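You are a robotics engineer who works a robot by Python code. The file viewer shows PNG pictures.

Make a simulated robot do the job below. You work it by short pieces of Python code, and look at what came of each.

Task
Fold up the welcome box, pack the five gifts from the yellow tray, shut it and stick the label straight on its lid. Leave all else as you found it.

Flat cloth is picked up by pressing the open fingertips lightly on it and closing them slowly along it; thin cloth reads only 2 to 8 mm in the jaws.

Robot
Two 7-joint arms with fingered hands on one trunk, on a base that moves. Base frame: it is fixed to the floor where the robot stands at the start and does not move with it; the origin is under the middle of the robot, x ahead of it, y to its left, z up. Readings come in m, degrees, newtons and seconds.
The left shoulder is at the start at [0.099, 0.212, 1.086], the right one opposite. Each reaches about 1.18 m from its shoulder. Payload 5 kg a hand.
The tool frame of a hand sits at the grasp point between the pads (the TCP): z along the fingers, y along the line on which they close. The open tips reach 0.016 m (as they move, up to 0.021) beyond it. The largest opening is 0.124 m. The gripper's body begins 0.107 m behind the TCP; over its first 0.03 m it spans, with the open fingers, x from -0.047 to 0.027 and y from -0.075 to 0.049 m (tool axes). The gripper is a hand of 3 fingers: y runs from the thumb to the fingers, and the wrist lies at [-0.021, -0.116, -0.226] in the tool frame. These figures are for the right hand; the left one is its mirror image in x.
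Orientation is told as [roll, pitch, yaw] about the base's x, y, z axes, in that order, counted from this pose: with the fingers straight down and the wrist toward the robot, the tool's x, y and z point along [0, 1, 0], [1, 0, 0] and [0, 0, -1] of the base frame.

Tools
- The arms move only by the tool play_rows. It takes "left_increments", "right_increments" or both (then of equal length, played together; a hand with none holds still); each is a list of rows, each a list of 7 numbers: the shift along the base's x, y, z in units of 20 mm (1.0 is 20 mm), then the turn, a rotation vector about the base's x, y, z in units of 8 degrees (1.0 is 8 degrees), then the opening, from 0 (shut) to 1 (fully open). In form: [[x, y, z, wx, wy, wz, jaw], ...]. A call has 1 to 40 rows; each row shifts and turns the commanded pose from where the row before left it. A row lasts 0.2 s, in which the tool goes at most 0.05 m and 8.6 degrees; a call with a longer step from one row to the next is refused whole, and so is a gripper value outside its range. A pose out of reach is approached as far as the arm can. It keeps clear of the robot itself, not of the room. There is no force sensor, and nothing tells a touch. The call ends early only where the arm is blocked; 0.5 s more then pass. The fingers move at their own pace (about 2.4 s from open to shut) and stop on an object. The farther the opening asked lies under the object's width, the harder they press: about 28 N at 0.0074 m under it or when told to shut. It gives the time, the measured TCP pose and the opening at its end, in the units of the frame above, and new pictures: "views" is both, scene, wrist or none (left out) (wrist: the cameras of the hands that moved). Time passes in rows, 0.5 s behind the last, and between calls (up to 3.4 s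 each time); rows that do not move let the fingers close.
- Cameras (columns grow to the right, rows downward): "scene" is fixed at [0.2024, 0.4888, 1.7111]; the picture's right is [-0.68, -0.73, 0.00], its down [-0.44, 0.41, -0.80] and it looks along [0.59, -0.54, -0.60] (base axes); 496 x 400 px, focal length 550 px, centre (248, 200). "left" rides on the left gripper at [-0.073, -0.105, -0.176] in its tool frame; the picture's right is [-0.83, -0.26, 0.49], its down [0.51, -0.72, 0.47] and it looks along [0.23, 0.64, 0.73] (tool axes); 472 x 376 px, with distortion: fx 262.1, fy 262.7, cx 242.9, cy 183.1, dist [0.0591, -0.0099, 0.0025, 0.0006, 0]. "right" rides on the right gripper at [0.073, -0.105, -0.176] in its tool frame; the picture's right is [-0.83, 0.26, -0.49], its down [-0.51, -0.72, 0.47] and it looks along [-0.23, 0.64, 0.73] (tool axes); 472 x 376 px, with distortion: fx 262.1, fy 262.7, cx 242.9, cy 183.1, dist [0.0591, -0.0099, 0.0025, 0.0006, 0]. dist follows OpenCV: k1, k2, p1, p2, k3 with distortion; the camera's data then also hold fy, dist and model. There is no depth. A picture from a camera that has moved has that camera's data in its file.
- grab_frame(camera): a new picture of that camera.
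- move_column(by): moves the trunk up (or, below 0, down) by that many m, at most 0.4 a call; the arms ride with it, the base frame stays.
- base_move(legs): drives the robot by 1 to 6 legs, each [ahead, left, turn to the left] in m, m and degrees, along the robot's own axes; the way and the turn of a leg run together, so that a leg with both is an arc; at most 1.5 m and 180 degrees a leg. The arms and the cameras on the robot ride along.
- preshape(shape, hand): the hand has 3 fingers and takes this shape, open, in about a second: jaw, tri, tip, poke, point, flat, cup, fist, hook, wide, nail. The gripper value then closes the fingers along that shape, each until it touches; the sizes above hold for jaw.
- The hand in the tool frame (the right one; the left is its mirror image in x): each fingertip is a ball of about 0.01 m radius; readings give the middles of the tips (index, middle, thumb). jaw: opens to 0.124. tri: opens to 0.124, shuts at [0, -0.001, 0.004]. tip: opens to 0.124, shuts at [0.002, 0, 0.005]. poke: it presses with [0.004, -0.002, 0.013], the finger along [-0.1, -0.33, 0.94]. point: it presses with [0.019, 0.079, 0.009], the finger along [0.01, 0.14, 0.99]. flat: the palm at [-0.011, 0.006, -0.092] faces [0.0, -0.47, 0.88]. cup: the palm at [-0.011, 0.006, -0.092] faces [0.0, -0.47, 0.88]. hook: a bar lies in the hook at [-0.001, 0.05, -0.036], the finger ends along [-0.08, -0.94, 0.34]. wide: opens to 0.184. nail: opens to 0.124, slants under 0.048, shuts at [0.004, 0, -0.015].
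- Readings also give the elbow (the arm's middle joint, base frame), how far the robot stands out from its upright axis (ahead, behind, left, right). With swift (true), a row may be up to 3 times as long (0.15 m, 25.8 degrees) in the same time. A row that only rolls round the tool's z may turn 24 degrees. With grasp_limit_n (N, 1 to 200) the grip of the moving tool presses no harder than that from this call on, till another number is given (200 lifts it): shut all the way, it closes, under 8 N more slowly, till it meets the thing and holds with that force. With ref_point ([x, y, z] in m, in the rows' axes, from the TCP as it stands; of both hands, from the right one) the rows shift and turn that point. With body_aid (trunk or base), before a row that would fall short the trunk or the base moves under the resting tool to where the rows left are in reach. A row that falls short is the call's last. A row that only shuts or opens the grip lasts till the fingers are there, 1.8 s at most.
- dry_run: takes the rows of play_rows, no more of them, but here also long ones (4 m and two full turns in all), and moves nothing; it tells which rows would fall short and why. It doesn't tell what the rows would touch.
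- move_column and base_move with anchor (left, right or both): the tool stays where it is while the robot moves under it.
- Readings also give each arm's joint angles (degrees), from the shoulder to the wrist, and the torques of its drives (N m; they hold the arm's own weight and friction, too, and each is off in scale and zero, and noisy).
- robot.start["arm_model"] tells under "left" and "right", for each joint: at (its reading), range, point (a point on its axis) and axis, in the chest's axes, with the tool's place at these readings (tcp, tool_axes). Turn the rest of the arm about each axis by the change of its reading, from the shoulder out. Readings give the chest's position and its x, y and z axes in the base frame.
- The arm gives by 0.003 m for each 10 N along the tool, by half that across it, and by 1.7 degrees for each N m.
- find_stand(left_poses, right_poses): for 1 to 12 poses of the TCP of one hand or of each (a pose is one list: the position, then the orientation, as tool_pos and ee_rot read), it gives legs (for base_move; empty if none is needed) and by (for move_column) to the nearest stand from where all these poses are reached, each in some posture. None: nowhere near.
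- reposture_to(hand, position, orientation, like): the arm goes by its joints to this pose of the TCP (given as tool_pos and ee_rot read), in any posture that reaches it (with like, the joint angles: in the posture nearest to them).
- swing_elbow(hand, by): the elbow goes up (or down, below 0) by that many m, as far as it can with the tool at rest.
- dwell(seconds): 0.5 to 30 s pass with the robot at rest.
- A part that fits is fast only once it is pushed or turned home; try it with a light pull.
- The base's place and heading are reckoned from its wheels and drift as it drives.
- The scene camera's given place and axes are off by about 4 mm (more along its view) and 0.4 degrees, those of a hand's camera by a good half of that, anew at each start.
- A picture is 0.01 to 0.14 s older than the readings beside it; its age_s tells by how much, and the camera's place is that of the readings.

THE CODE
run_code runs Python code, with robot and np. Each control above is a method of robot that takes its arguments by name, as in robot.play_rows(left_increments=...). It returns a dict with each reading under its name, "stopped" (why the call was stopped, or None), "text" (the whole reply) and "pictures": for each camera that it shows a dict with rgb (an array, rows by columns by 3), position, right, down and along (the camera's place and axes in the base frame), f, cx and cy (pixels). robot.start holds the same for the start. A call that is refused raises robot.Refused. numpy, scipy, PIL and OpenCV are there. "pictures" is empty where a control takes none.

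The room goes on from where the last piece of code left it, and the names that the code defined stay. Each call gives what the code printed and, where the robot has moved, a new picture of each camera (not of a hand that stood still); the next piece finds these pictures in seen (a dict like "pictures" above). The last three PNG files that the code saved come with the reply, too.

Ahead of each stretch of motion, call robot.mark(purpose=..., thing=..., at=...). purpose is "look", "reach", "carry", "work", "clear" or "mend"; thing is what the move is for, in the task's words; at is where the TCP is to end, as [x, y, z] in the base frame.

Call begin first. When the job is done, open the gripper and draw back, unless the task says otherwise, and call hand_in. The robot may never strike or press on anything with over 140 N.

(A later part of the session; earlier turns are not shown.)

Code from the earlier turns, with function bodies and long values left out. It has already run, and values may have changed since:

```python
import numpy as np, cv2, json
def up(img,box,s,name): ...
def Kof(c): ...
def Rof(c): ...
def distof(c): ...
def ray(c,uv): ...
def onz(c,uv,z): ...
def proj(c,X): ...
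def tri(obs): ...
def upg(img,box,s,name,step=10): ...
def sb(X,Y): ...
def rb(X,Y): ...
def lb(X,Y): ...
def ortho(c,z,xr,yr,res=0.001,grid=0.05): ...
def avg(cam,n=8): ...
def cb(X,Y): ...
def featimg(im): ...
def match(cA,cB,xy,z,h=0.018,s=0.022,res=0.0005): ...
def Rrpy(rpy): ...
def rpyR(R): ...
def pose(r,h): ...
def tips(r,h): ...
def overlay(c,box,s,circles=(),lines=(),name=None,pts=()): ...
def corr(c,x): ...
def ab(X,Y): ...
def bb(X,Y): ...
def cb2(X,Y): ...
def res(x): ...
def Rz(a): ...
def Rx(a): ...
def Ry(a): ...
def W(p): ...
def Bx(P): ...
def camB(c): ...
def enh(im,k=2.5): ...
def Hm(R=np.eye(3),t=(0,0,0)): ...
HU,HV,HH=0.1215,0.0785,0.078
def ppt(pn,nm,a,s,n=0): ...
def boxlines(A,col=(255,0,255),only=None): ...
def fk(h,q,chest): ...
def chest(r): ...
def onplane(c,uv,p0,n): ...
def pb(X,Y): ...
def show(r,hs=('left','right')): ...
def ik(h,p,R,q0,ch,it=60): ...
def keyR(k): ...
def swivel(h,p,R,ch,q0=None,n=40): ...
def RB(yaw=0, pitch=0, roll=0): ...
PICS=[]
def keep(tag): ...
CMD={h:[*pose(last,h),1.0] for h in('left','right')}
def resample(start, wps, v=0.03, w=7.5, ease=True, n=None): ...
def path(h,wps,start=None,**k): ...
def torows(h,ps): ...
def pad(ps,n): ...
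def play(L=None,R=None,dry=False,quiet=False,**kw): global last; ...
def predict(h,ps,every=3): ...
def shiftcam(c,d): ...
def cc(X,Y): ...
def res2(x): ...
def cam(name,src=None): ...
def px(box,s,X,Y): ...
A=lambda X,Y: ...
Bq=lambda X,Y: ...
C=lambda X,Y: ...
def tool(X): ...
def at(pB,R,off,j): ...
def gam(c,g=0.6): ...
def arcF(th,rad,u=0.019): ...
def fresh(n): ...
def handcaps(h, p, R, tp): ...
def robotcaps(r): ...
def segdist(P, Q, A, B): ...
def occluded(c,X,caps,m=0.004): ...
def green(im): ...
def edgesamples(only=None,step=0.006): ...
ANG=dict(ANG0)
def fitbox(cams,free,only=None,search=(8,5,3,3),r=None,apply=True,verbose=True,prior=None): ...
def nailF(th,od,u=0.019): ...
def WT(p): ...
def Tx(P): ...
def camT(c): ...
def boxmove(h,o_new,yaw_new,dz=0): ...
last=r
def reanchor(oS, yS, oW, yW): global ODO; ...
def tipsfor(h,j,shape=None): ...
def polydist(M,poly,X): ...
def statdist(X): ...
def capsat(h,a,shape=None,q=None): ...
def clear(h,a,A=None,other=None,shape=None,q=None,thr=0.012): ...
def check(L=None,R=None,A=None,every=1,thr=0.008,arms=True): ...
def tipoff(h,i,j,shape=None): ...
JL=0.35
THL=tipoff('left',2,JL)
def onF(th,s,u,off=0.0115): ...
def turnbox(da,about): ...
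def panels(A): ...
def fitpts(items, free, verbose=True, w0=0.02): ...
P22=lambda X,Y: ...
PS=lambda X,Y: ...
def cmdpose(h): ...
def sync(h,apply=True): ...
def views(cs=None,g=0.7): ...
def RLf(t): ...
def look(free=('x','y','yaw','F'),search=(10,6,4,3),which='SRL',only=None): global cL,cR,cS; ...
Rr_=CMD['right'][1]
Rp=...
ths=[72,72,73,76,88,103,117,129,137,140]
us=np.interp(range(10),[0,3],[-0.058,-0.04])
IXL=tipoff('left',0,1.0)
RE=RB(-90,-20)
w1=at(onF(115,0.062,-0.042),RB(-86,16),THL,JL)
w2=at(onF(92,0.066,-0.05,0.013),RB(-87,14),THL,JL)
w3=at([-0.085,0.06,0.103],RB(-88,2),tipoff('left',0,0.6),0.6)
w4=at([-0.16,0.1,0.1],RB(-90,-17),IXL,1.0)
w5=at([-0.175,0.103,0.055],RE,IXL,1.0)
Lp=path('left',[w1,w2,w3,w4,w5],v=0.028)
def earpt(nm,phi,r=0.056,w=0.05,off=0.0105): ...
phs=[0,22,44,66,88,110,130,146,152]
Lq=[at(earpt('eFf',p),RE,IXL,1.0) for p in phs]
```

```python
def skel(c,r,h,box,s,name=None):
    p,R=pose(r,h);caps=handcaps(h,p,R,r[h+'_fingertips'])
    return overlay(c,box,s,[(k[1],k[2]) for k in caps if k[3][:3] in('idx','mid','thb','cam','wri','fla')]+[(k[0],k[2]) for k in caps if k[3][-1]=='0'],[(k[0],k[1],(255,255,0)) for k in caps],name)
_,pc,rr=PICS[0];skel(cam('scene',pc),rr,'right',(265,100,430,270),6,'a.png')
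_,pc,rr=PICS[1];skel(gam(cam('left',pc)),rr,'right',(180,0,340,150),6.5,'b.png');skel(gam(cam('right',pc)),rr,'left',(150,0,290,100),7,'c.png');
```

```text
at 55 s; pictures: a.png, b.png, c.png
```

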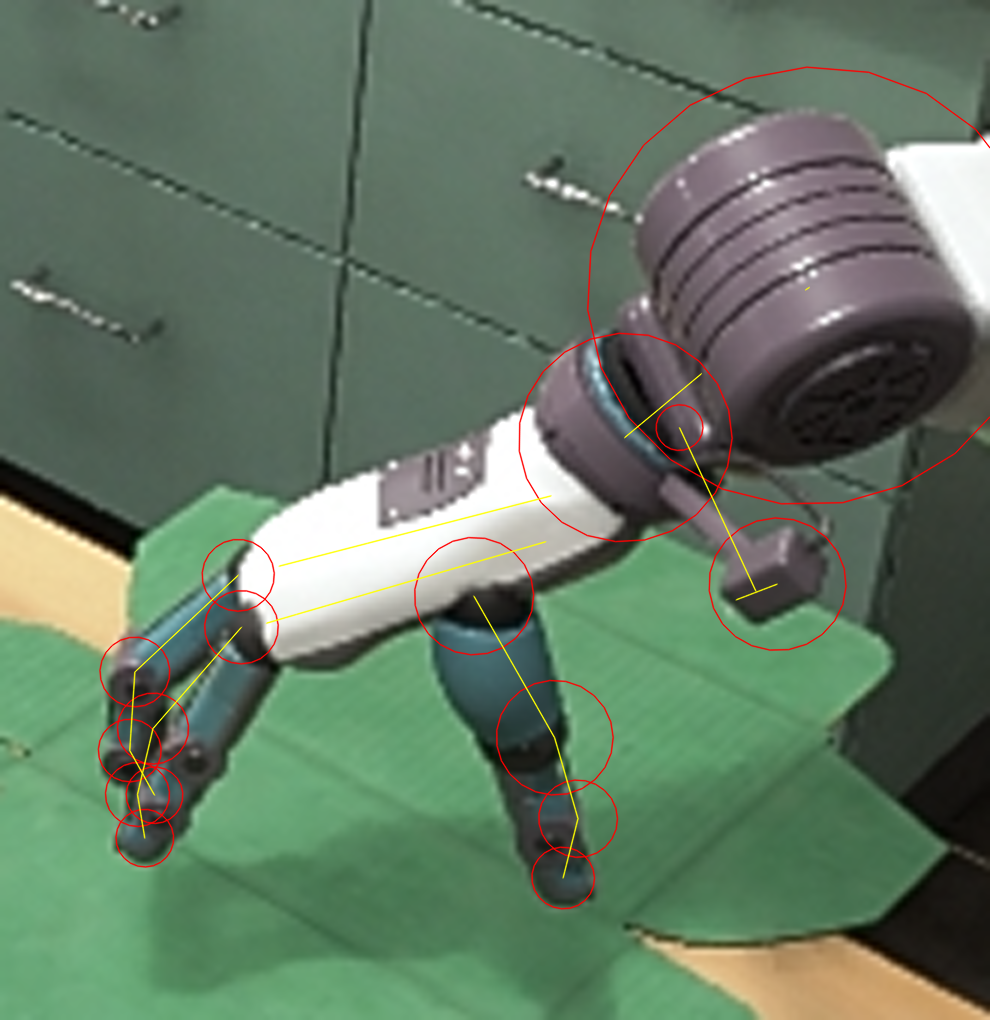

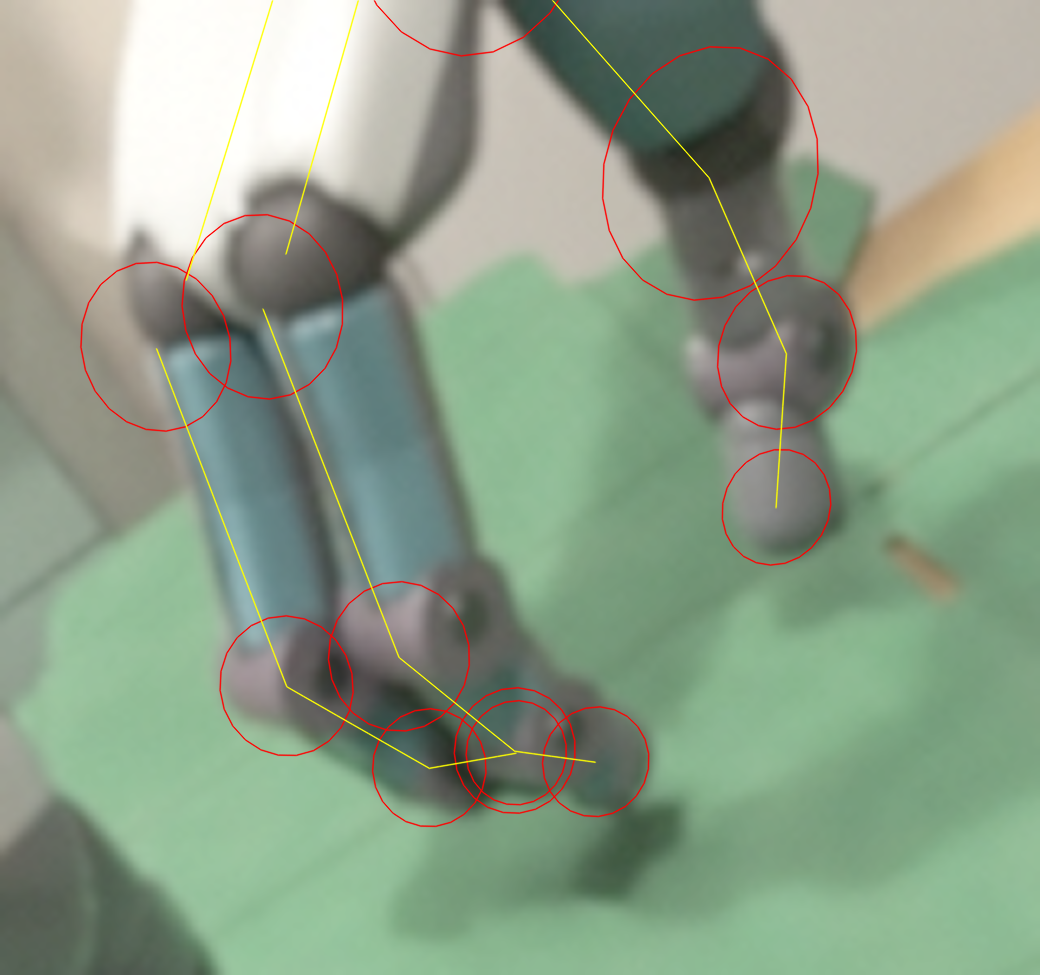

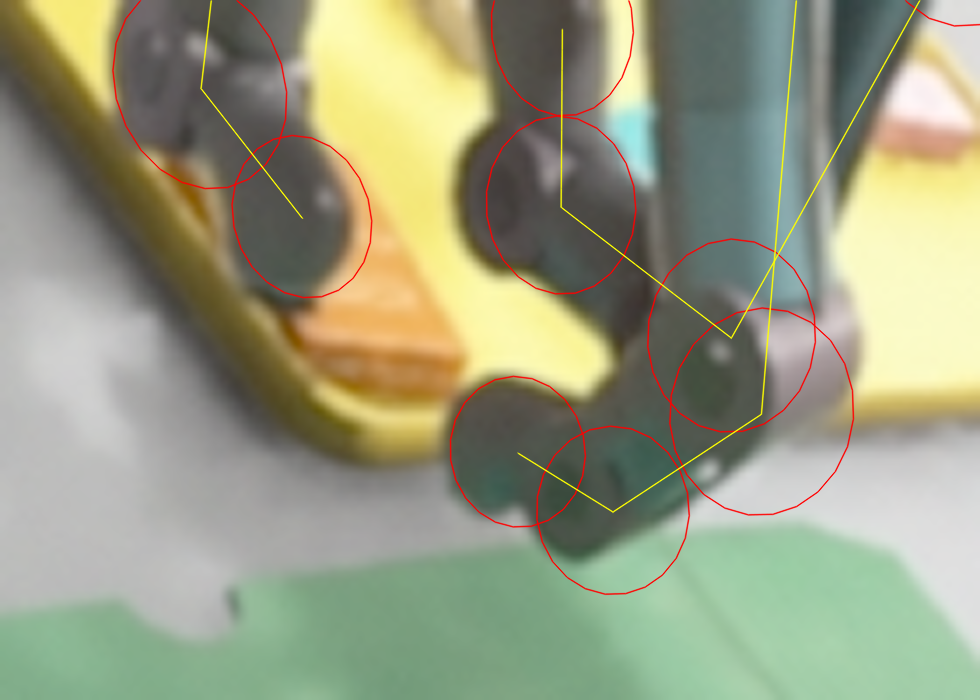

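```python
def handcaps(h,p,R,tp):
    sx=1 if h=='right' else -1;caps=[]
    def P(x,y,z): return np.array([sx*x,y,z])
    caps.append((P(-.021,-.116,-.226),P(-.021,-.117,-.227),.062,'wrist'))
    caps.append((P(-.021,-.085,-.186),P(-.021,-.075,-.172),.031,'flange'))
    caps.append((P(-.022,-.05,-.143),P(-.019,.028,-.106),.018,'palm'));caps.append((P(0,-.05,-.143),P(.013,.022,-.104),.018,'palm'))
    caps.append((P(.073,-.105,-.176),P(.078,-.115,-.187),.016,'cam'));caps.append((P(.073,-.11,-.18),P(0,-.085,-.175),.006,'camarm'))
    tp=np.array(tp,float)
    def chain(base,tip,l1,l2,l3,out,rr,nm,k):
        d=tip-base;D=np.linalg.norm(d);e=d/D;n=np.array([0,e[2],-e[1]])*out;n/=np.linalg.norm(n)
        a=np.linspace(0,1.7,69);z=l1+l2*np.exp(-1j*a)+l3*np.exp(-1j*a*(1+k));ok=np.where(abs(z)<=D)[0];i=ok[0] if len(ok) else len(a)-1;a=a[i];z=z[i]
        rot=np.conj(z)/abs(z)*D/abs(z);js=[l1*rot,(l1+l2*np.exp(-1j*a))*rot]
        J=[base]+[base+e*j.real+n*j.imag for j in js]+[tip]
        for i in range(3): caps.append((J[i],J[i+1],rr[i],nm+str(i)))
    chain(P(.014,.033,-.098),tp[0],.057,.031,.02,1,(.012,.0105,.0095),'idx',0.8)
    chain(P(-.014,.040,-.099),tp[1],.06,.035,.021,1,(.012,.0105,.0095),'mid',0.8)
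    chain(P(0,-.03,-.111),tp[2],.06,.034,.026,-1,(.017,.012,.0105),'thb',2.0)
    return [(p+R@a,p+R@b,r,nm) for a,b,r,nm in caps]
def check(L=None,R=None,A=None,every=1,thr=0.008,skip=()):
    ps={'left':L or [tuple(CMD['left'])],'right':R or [tuple(CMD['right'])]};n=max(map(len,ps.values()));ps={h:pad(list(x),n) for h,x in ps.items()}
    qs={h:np.array(last[h+'_joint angles']) for h in ps};ch=chest(last);worst=99;prev=None
    for i in range(n):
        es={}
        for h in ps: qs[h],es[h],_=ik(h,ps[h][i][0],ps[h][i][1],qs[h],ch)
        if i%every and i<n-1: continue
        Ai=A(i) if callable(A) else (A[min(i,len(A)-1)] if isinstance(A,list) else A)
        s=''
        for h,o,mv in(('left','right',L),('right','left',R)):
            c=clear(h,ps[h][i],Ai,capsat(o,ps[o][i],q=qs[o]),q=qs[h],thr=thr)
            c={k:v for k,v in c.items() if k not in skip and (mv or not(k in('table','base') or v[0][-1]=='2'))}
            for v in c.values(): worst=min(worst,v[1])
            if es[h]>0.002: c['IK']=round(es[h],3)
            if c: s+=' %s %s'%(h[0].upper(),str(c).replace("'",''))
        if s and s!=prev: print(i,s)
        prev=s
    print('rows',n,'worst',worst,*[(h,qs[h].round(0).tolist(),fk(h,qs[h],ch)[2][3].round(2).tolist()) for h,mv in(('left',L),('right',R)) if mv])
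    return worst
check(Lp,None,A=lambda i:dict(F=[135,118,100][i] if i<3 else 90),thr=0.01)
for nm in('eFn','eFf'):
    Lq=[at(earpt(nm,p),RE,IXL,1.0) for p in phs]
    check(Lq,None,A=[{'F':90,nm:p} for p in phs],thr=0.012)
play(Lp,dry=True);
```

```text
0  L {F: (thb2, 9)}
rows 11 worst 9 ('left', [86.0, 33.0, -66.0, 131.0, 68.0, -94.0, 17.0], [0.36, 0.34, 1.05])
0  L {eFn: (idx1, -1)}
1  L {eFn: (idx2, 0)}
8  L {eFn: (idx1, 0)}
rows 9 worst -1 ('left', [88.0, 28.0, -65.0, 114.0, 69.0, -92.0, 6.0], [0.39, 0.3, 1.06])
0  L {eFf: (idx1, -1)}
1  L {eFf: (idx1, -2)}
2  L {eFf: (idx1, -3)}
7  L {eFf: (idx1, -2)}
rows 9 worst -3 ('left', [94.0, 28.0, -66.0, 93.0, 74.0, -87.0, -12.0], [0.41, 0.3, 1.1])
11 rows: every row is in reach
left fingertips at the last pose, as now bent (base frame): [[0.402, -0.148, 0.945], [0.412, -0.124, 0.997], [0.383, -0.091, 0.969]]
at 55 s; pictures: scene
```

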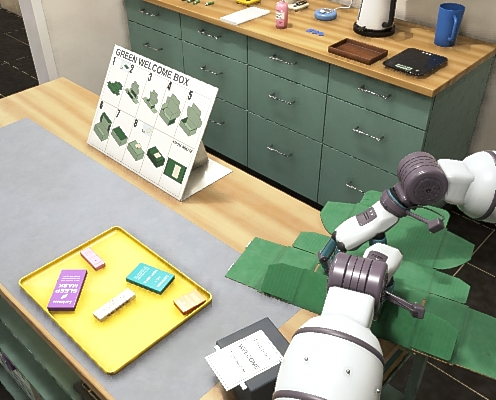

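```python
robot.mark(purpose='reach',thing='near front ear of the welcome box',at=Lp[-1][0].tolist())
play(Lp);ANG['F']=90
look(free=('x','y','yaw','F','eFn','eFf'),search=(10,6,4,3))
```

```text
t 57.3 stopped None
left W [ 0.3924 -0.1142  0.9415] B [-0.1753  0.168   0.0815] rpy [-0.1, 20.0, -70.6] w 0.1148 nail q [85.3, 33.5, -66.3, 131.1, 68.3, -94.0, 17.5] elb [0.3637, 0.3436, 1.0474]
   tipsB [[-0.1754, 0.1055, 0.0539], [-0.1625, 0.152, 0.1362], [-0.1753, 0.2331, 0.1022]] tau [30.82, -1.3, 12.77, 5.23, 0.05, 0.66, 0.12]
   err mm [-1.3 -0.8 -0.7] deg [-0.   0.1  0. ] tool tips [[-0.0001, 0.0682, 0.0045], [0.0127, -0.0037, -0.0569], [0.0, -0.0683, 0.0028]]
fit {'x': (-0.5, 0.3), 'y': (-0.9, 0.2), 'yaw': (0.1, 0.1), 'F': (93.3, 0.2), 'eFn': (-2.1, 0.8), 'eFf': (-2.0, 0.4)} n [252, 95, 110] med 0.77
T [-0.1756 -0.0318  0.    ] 19.5 L [[-0.174, 0.106, 0.054], [-0.161, 0.153, 0.136], [-0.174, 0.234, 0.102]] R [[0.063, -0.019, 0.014], [0.075, -0.04, 0.016], [0.009, -0.064, 0.015]]
at 57 s; pictures: scene, left, a.png, b.png, c.png
```

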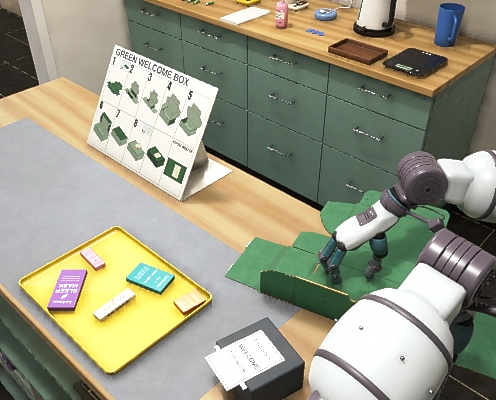

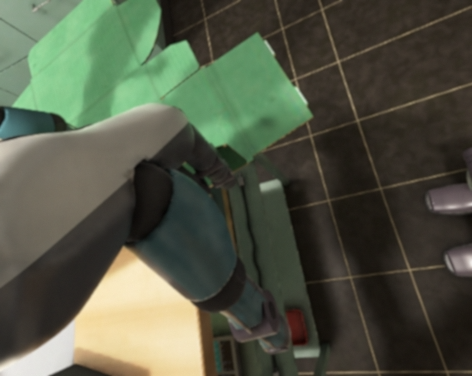

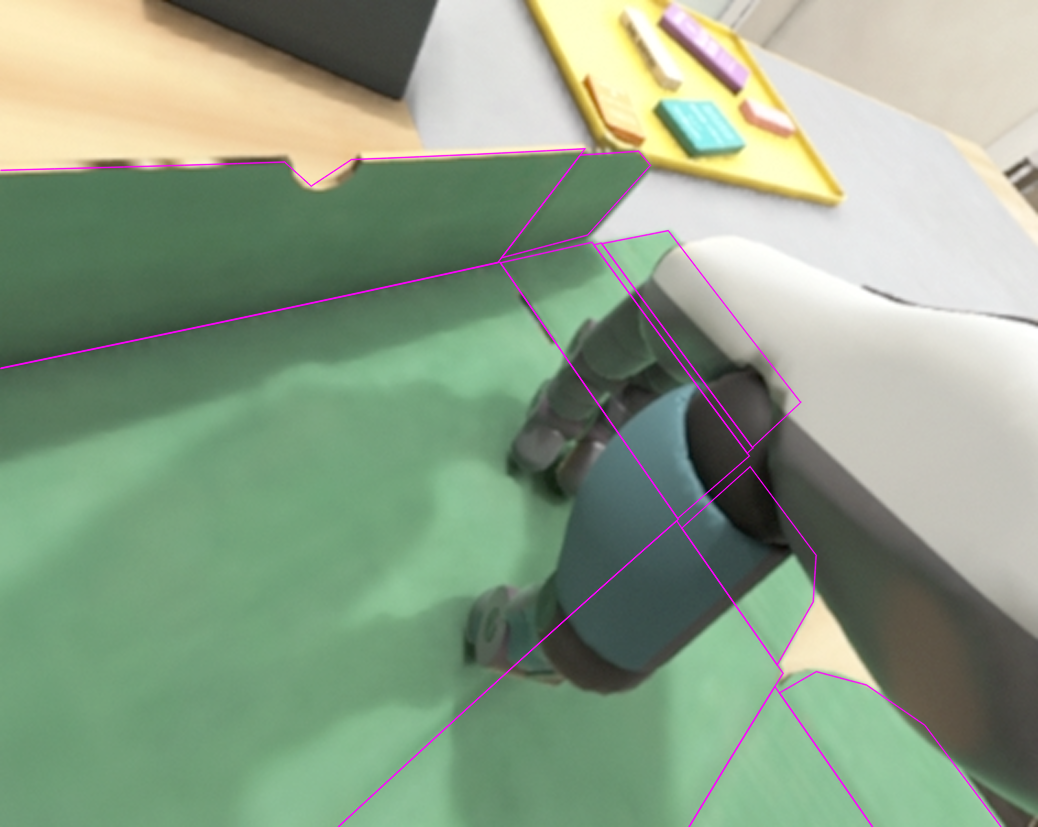

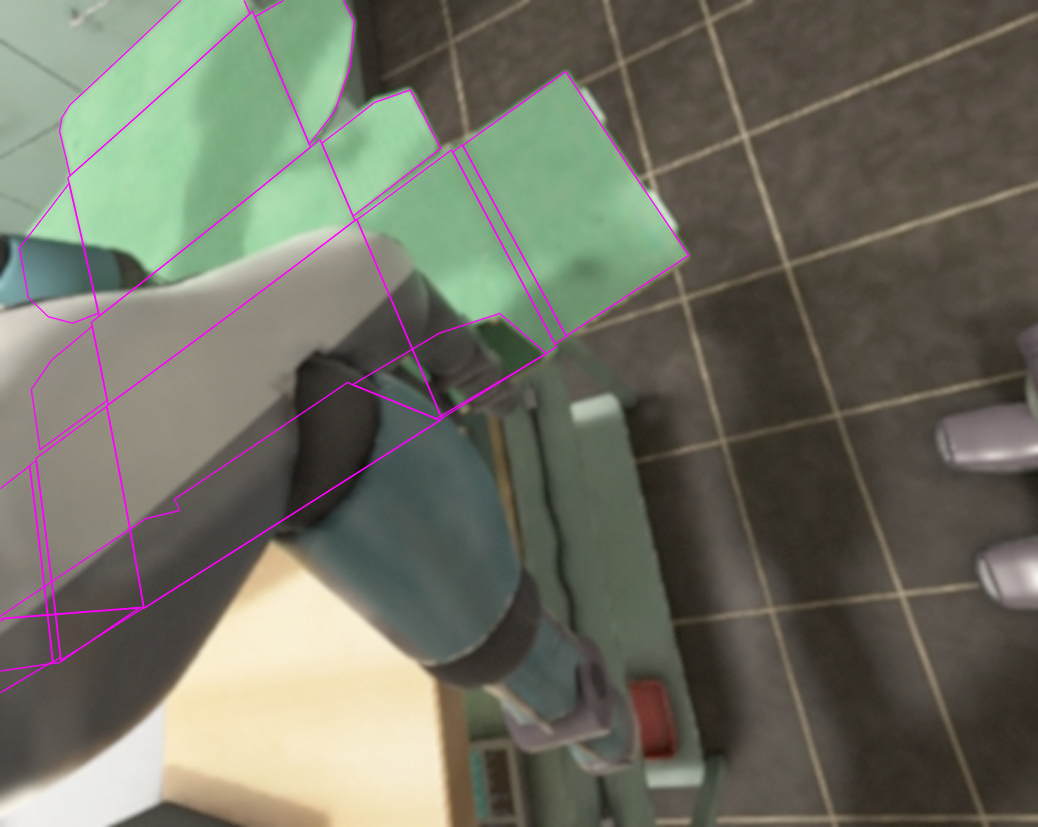

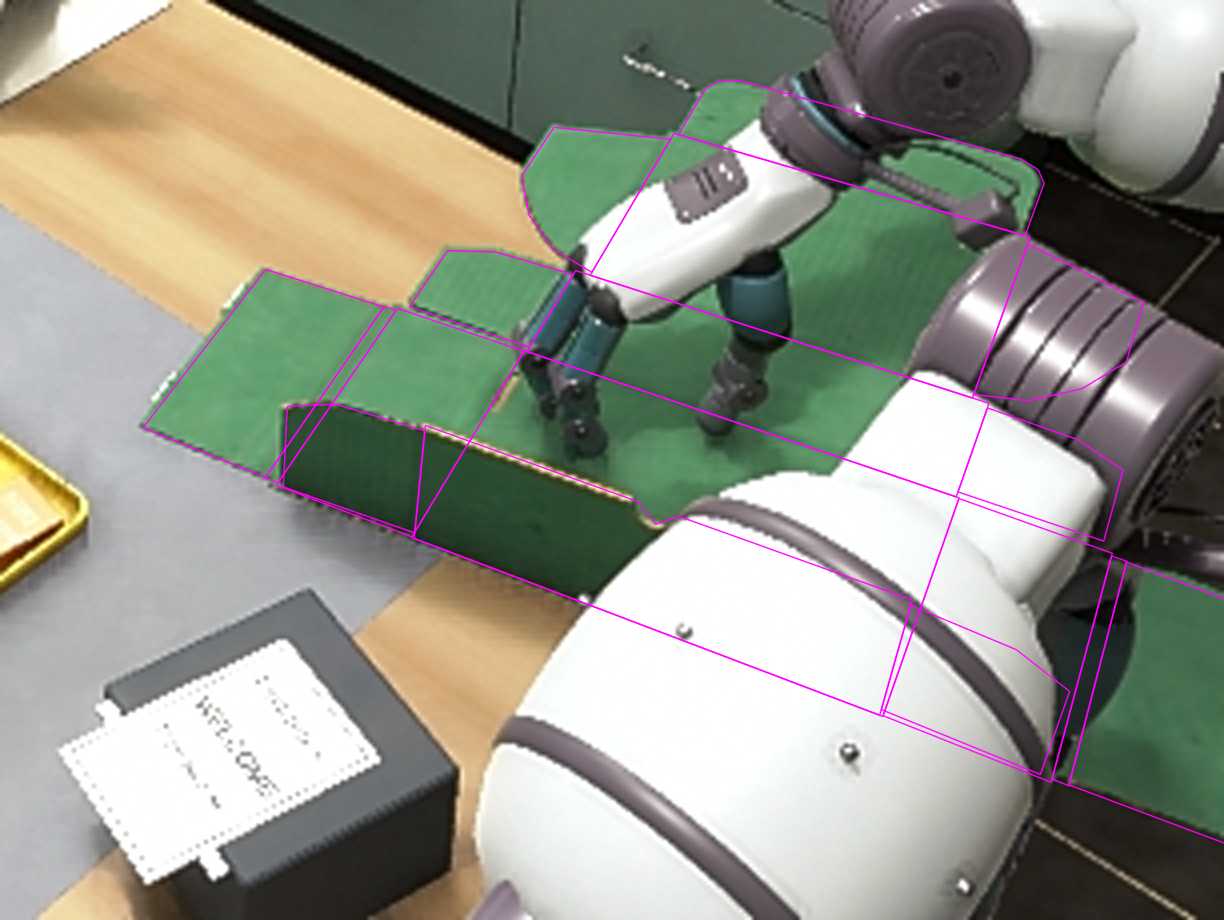

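```python
phs=[-4,14,36,58,80,102,122,138,148]
Lp=[at(earpt('eFn',p,r=0.055,w=0.047),RE,IXL,1.0) for p in phs]
check(Lp,None,A=[{'F':90,'eFn':p} for p in phs],thr=0.01)
robot.mark(purpose='work',thing='near front ear of the welcome box (fold in)',at=Lp[-1][0].tolist())
play(Lp);ANG.update(eFn=140,F=86)
look(free=('x','y','yaw','F'),search=(10,6,4,3),only=['base','F','eFf','Sf','If','eBf','eBn','Sn','In','L','T','Dn','Df'])
```

```text
0  L {eFn: (idx1, -1)}
1  L {eFn: (idx1, 0)}
2  L {eFn: (idx2, 0)}
rows 9 worst -1 ('left', [88.0, 28.0, -66.0, 114.0, 69.0, -91.0, 7.0], [0.39, 0.3, 1.06])
t 59.6 stopped None
left W [ 0.5039 -0.1426  0.9342] B [-0.0786  0.105   0.0742] rpy [-0.3, 19.9, -71.0] w 0.1157 nail q [88.6, 28.1, -66.2, 113.9, 69.2, -91.0, 6.5] elb [0.3942, 0.3041, 1.0594]
   tipsB [[-0.0805, 0.0402, 0.0475], [-0.0658, 0.089, 0.1289], [-0.0776, 0.1737, 0.0975]] tau [36.79, -0.84, 15.18, 4.81, -0.48, 0.23, 0.13]
   err mm [-0.7 -1.1  0. ] deg [-0.2  0.2 -0.3] tool tips [[-0.0013, 0.07, 0.0031], [0.0127, -0.0037, -0.0569], [0.0004, -0.0726, 0.0015]]
fit {'x': (0.8, 0.2), 'y': (1.0, 0.2), 'yaw': (-0.3, 0.0), 'F': (84.1, 0.3)} n [276, 88, 201] med 0.91
T [-0.1746 -0.0308  0.    ] 19.2 L [[-0.082, 0.039, 0.047], [-0.067, 0.088, 0.129], [-0.08, 0.173, 0.097]] R [[0.062, -0.02, 0.014], [0.075, -0.04, 0.016], [0.007, -0.065, 0.016]]
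at 60 s; pictures: scene, left, a.png, b.png, c.png
```

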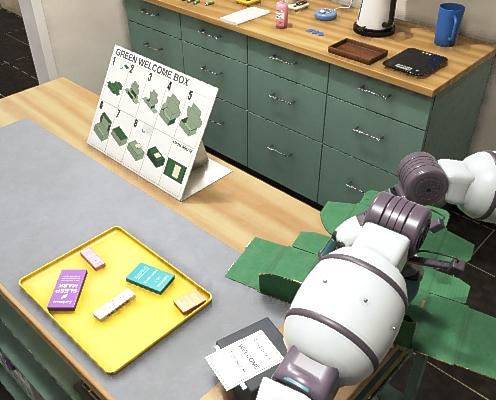

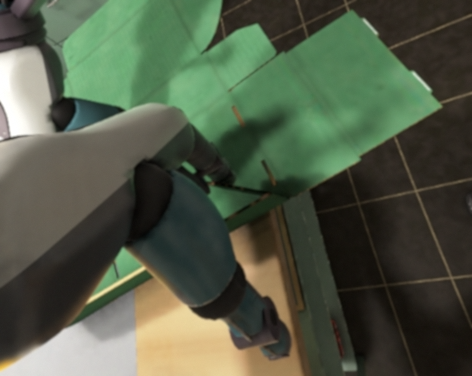

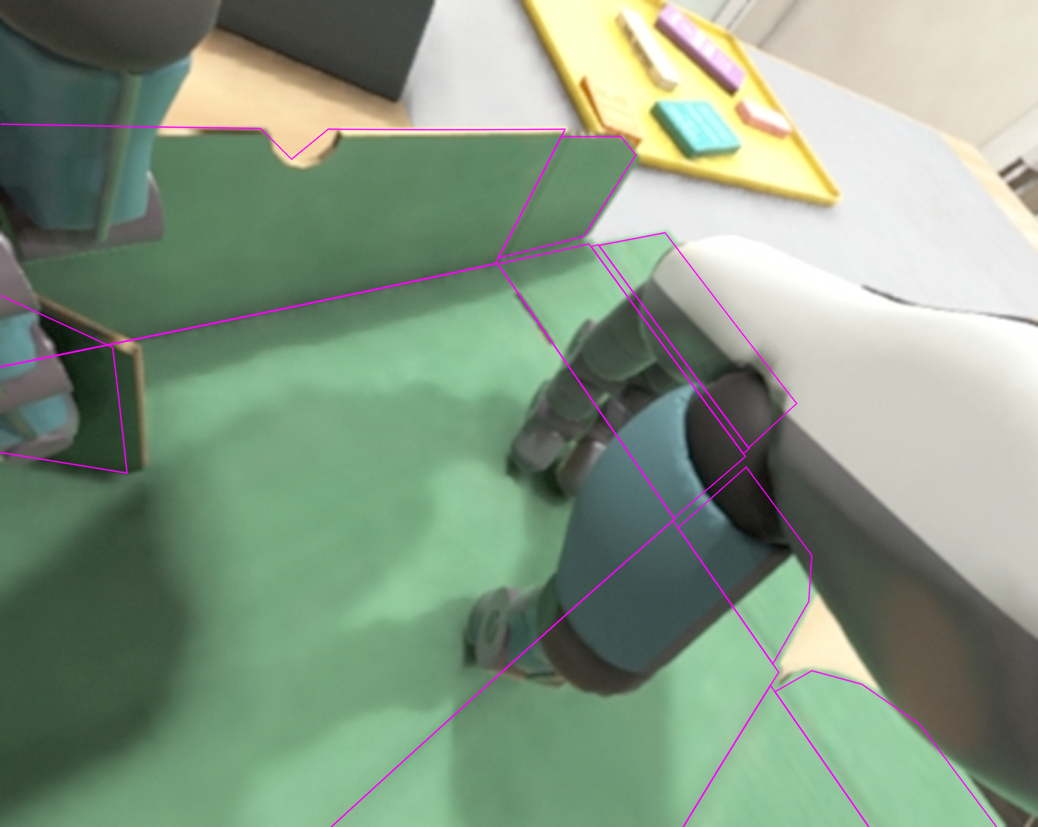

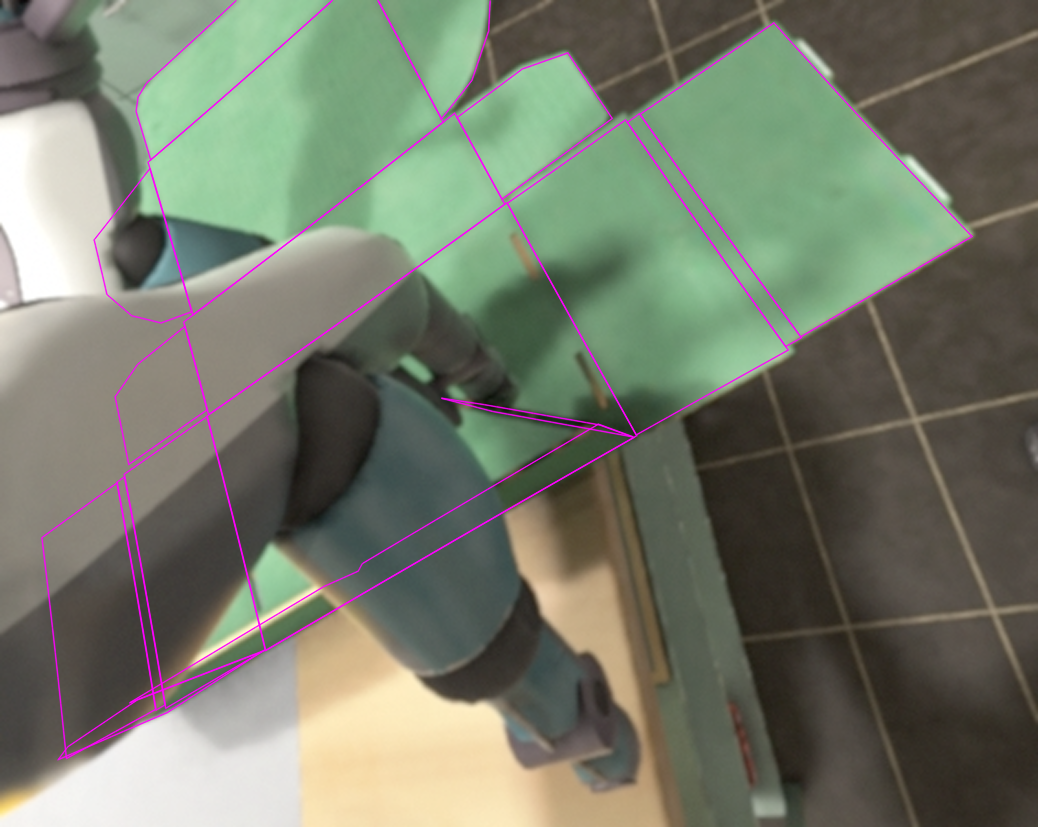

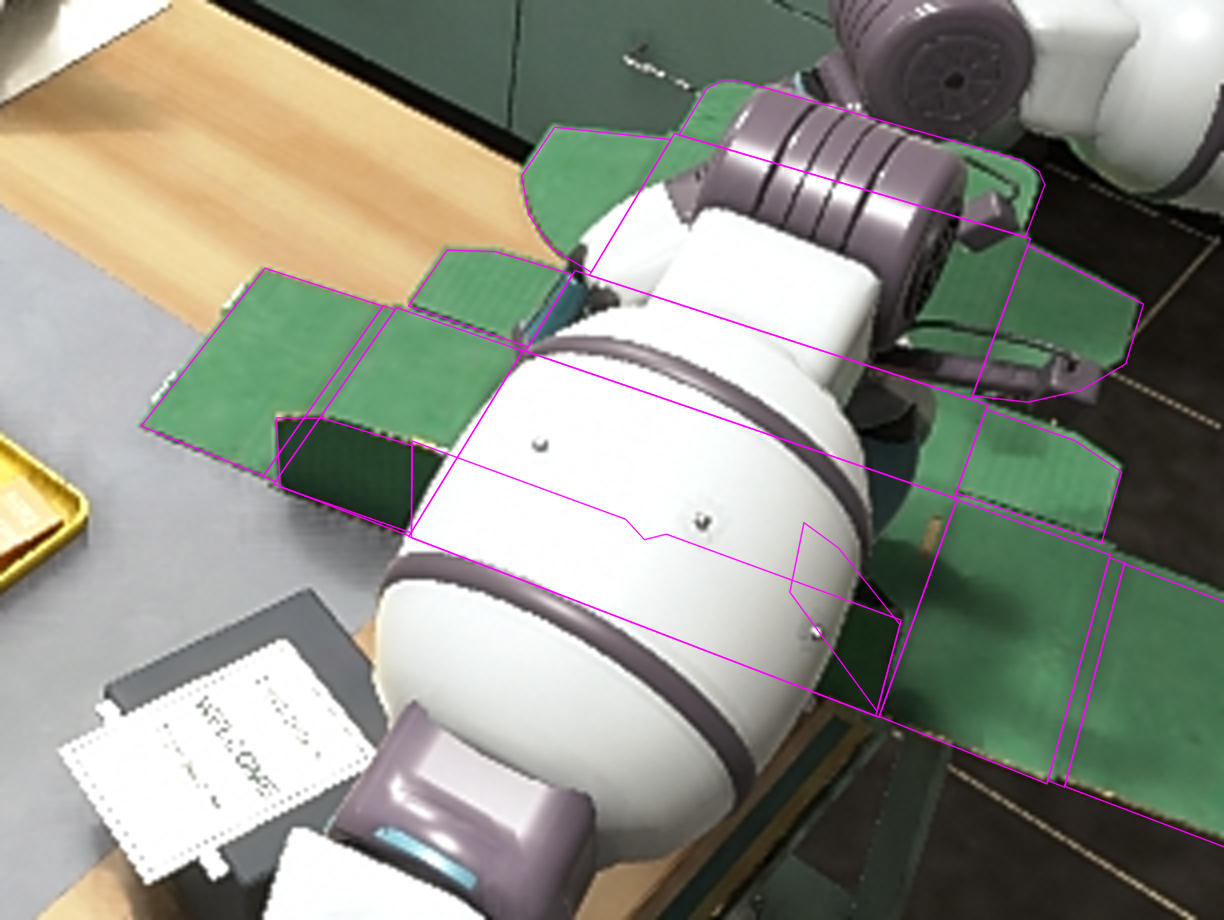

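```python
wps=[at(earpt('eFn',125,r=0.057,w=0.06),RE,IXL,1.0),at(earpt('eFn',105,r=0.06,w=0.09),RE,IXL,1.0),at([-0.08,0.05,0.104],RE,IXL,1.0),at([0.15,0.1,0.102],RE,IXL,1.0),at([0.175,0.103,0.08],RE,IXL,1.0),at([0.175,0.1,0.052],RE,IXL,1.0)]
Lp=path('left',wps[:2],v=0.022);Lp+=path('left',wps[2:],start=Lp[-1],v=0.04)
w=check(Lp,None,A=lambda i:dict(F=91,eFn=[135,120,105][i] if i<3 else 96),thr=0.012)
if w>=0:
    robot.mark(purpose='reach',thing='far front ear of the welcome box',at=Lp[-1][0].tolist())
    play(Lp);ANG.update(eFn=96,F=91)
    look(free=('x','y','yaw','F','eFf'),search=(8,5,3),only=['base','F','eFf','Sf','If','eBf','eBn','Sn','In','L','T','Dn','Df'])
```

```text
0  L {eFn: (idx2, -3)}
1  L {eFn: (idx2, -2)}
2  L {eFn: (idx2, 3)}
3  L {eFn: (idx2, 11)}
13  L {eFf: (idx1, 10)}
rows 14 worst -3 ('left', [94.0, 30.0, -61.0, 82.0, 76.0, -88.0, -26.0], [0.4, 0.32, 1.1])
at 60 s; pictures: none, as the robot has not moved
```

```python
robot.mark(purpose='reach',thing='far front ear of the welcome box',at=Lp[-1][0].tolist())
play(Lp);ANG.update(eFn=96,F=91)
look(free=('x','y','yaw','F','eFf'),search=(8,5,3),only=['base','F','eFf','Sf','If','eBf','eBn','Sn','In','L','T','Dn','Df'])
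```

```text
t 62.9 stopped None
left W [ 7.280e-01 -7.000e-04  9.392e-01] B [0.178  0.164  0.0792] rpy [-0.2, 20.1, -70.6] w 0.1175 nail q [94.4, 29.5, -62.0, 80.9, 75.8, -87.6, -25.6] elb [0.4078, 0.3166, 1.1039]
   tipsB [[0.178, 0.0987, 0.0522], [0.191, 0.148, 0.1339], [0.1782, 0.2327, 0.1027]] tau [43.77, -0.52, 15.4, 6.3, 0.43, 0.53, 0.14]
   err mm [ 2.4 -0.6  0. ] deg [0.  0.2 0.1] tool tips [[-0.0002, 0.0706, 0.0029], [0.0127, -0.0037, -0.0569], [0.0004, -0.0726, 0.0015]]
fit {'x': (0.5, 0.2), 'y': (-0.3, 0.2), 'yaw': (0.2, 0.1), 'F': (85.4, 0.3), 'eFf': (0.1, 0.5)} n [352, 92, 151] med 0.89
T [-0.1742 -0.0312  0.    ] 19.4 L [[0.178, 0.099, 0.052], [0.191, 0.148, 0.134], [0.179, 0.233, 0.103]] R [[0.061, -0.018, 0.014], [0.074, -0.04, 0.016], [0.008, -0.064, 0.016]]
at 63 s; pictures: scene, left, a.png, b.png, c.png
```

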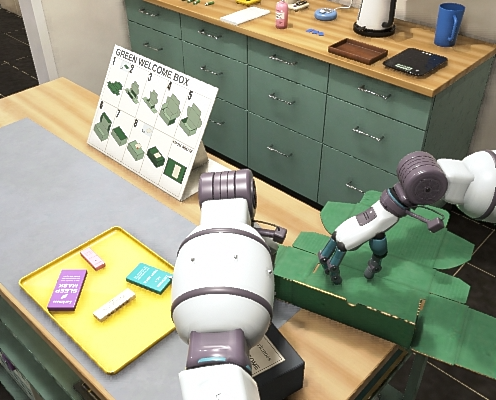

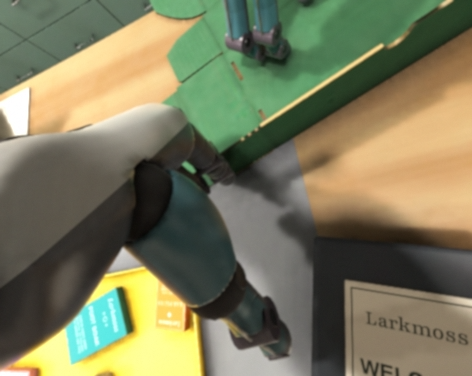

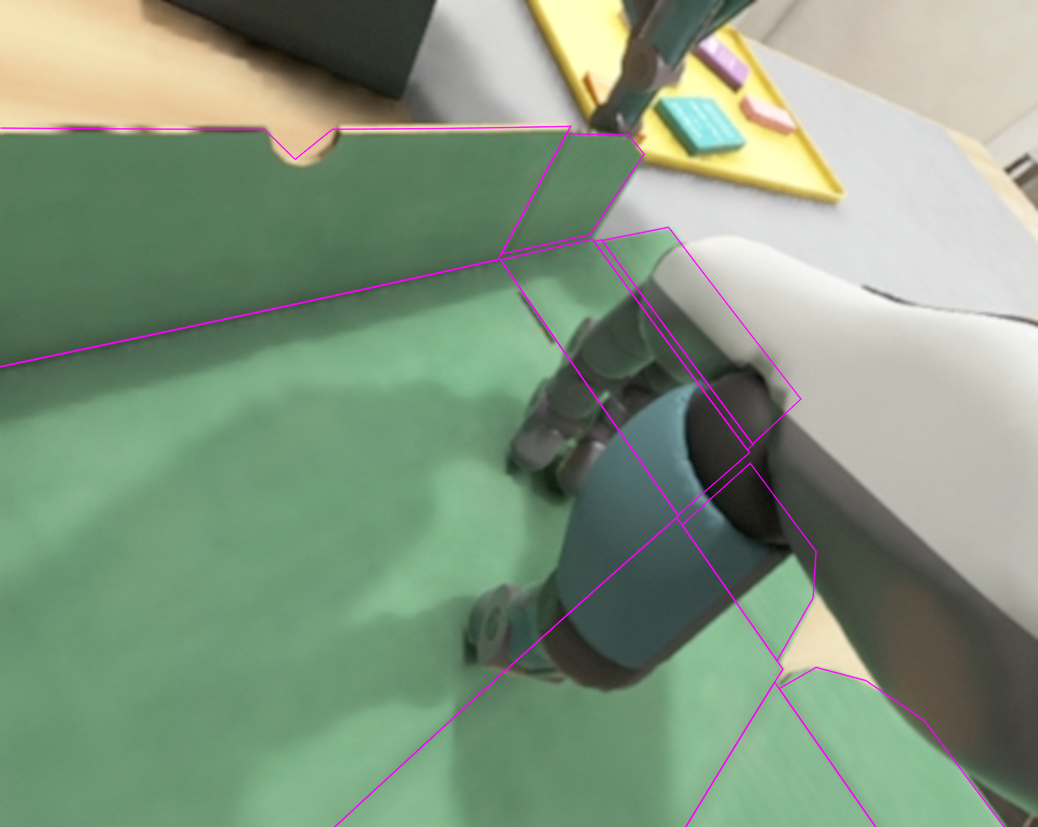

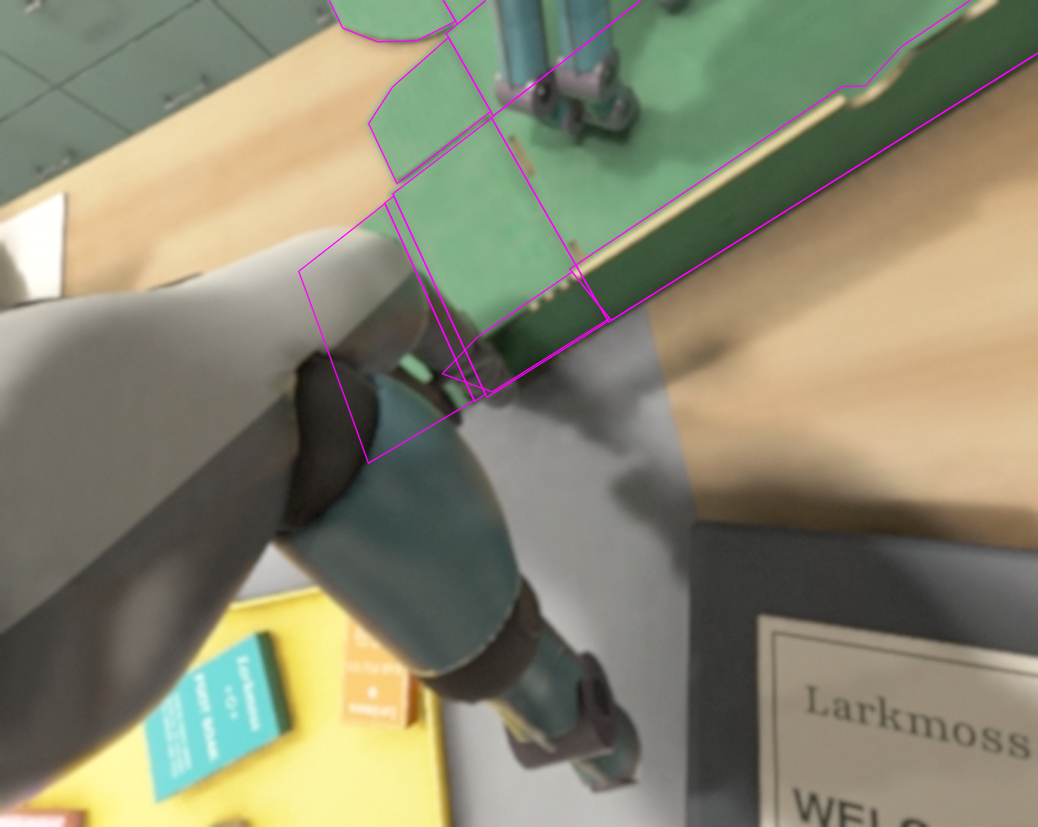

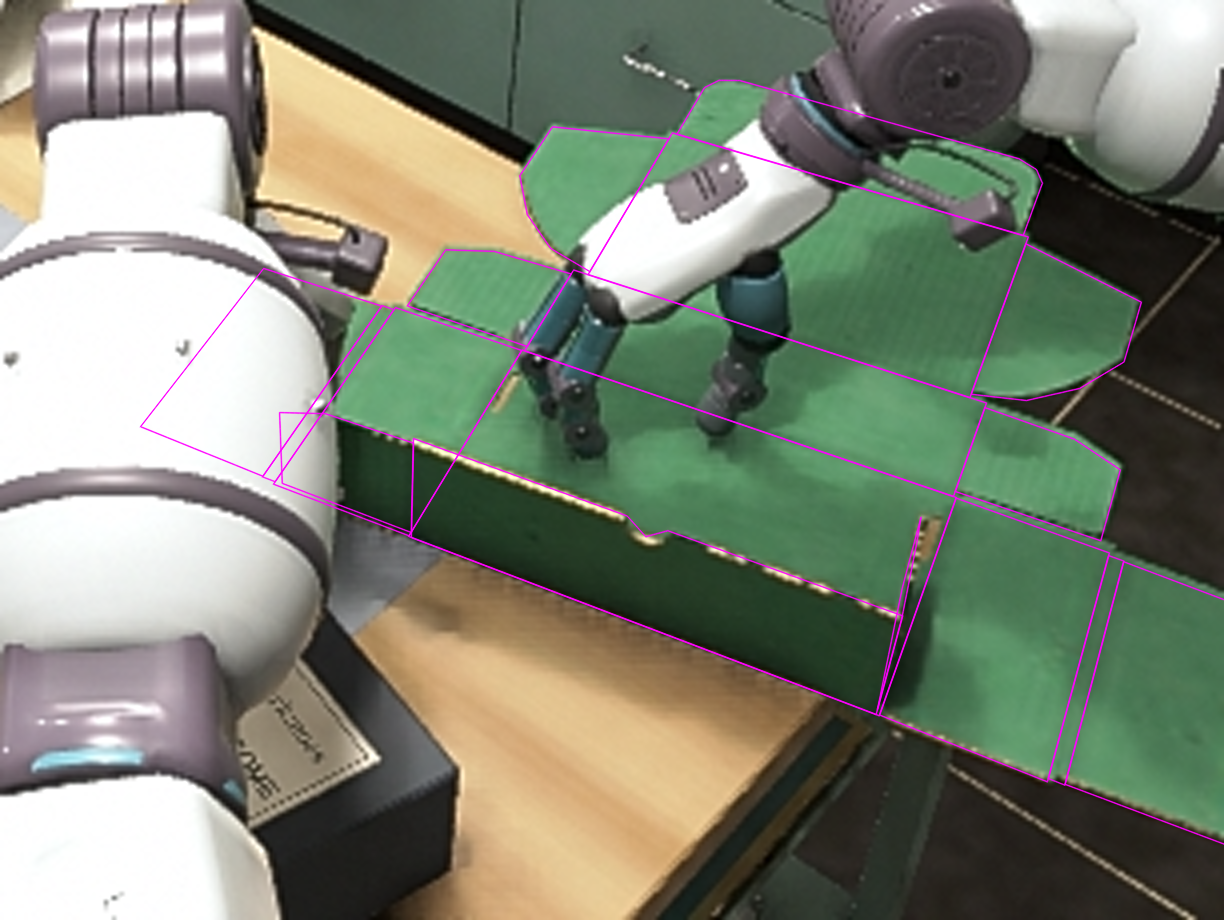

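```python
phs=[-4,14,36,58,80,102,122,138,148]
Lp=[at(earpt('eFf',p,r=0.055,w=0.047),RE,IXL,1.0) for p in phs]
w=check(Lp,None,A=[{'F':88,'eFf':p} for p in phs],thr=0.012,skip=('eFf',))
if w>3:
    robot.mark(purpose='work',thing='far front ear of the welcome box (fold in)',at=Lp[-1][0].tolist())
    play(Lp);ANG.update(eFf=142,F=84)
    look(free=('x','y','yaw','F'),search=(8,5,3),only=['base','F','Sf','If','eBf','eBn','Sn','In','L','T','Dn','Df'])
```

```text
rows 9 worst 99 ('left', [92.0, 27.0, -64.0, 93.0, 73.0, -88.0, -12.0], [0.41, 0.3, 1.09])
t 65.3 stopped None
left W [ 0.6577 -0.0851  0.9341] B [0.0839 0.1077 0.0741] rpy [0.0, 19.9, -70.2] w 0.1175 nail q [92.3, 27.2, -63.5, 92.4, 72.4, -88.1, -12.3] elb [0.407, 0.2953, 1.0842]
   tipsB [[0.0847, 0.0394, 0.047], [0.0967, 0.0919, 0.1289], [0.0839, 0.1764, 0.0974]] tau [39.79, -2.76, 13.9, 7.08, 1.17, -0.16, 0.14]
   err mm [ 2.9  3.  -0.1] deg [-0.1 -0.   0.4] tool tips [[0.0004, 0.0734, 0.0022], [0.0127, -0.0037, -0.0569], [0.0004, -0.0726, 0.0015]]
fit {'x': (0.3, 0.2), 'y': (0.9, 0.2), 'yaw': (-0.2, 0.1), 'F': (80.4, 0.2)} n [207, 36, 147] med 0.81
T [-0.1738 -0.0303  0.    ] 19.3 L [[0.084, 0.039, 0.047], [0.096, 0.091, 0.129], [0.083, 0.176, 0.097]] R [[0.06, -0.019, 0.013], [0.074, -0.04, 0.015], [0.007, -0.065, 0.017]]
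at 65 s; pictures: scene, left, a.png, b.png, c.png
```

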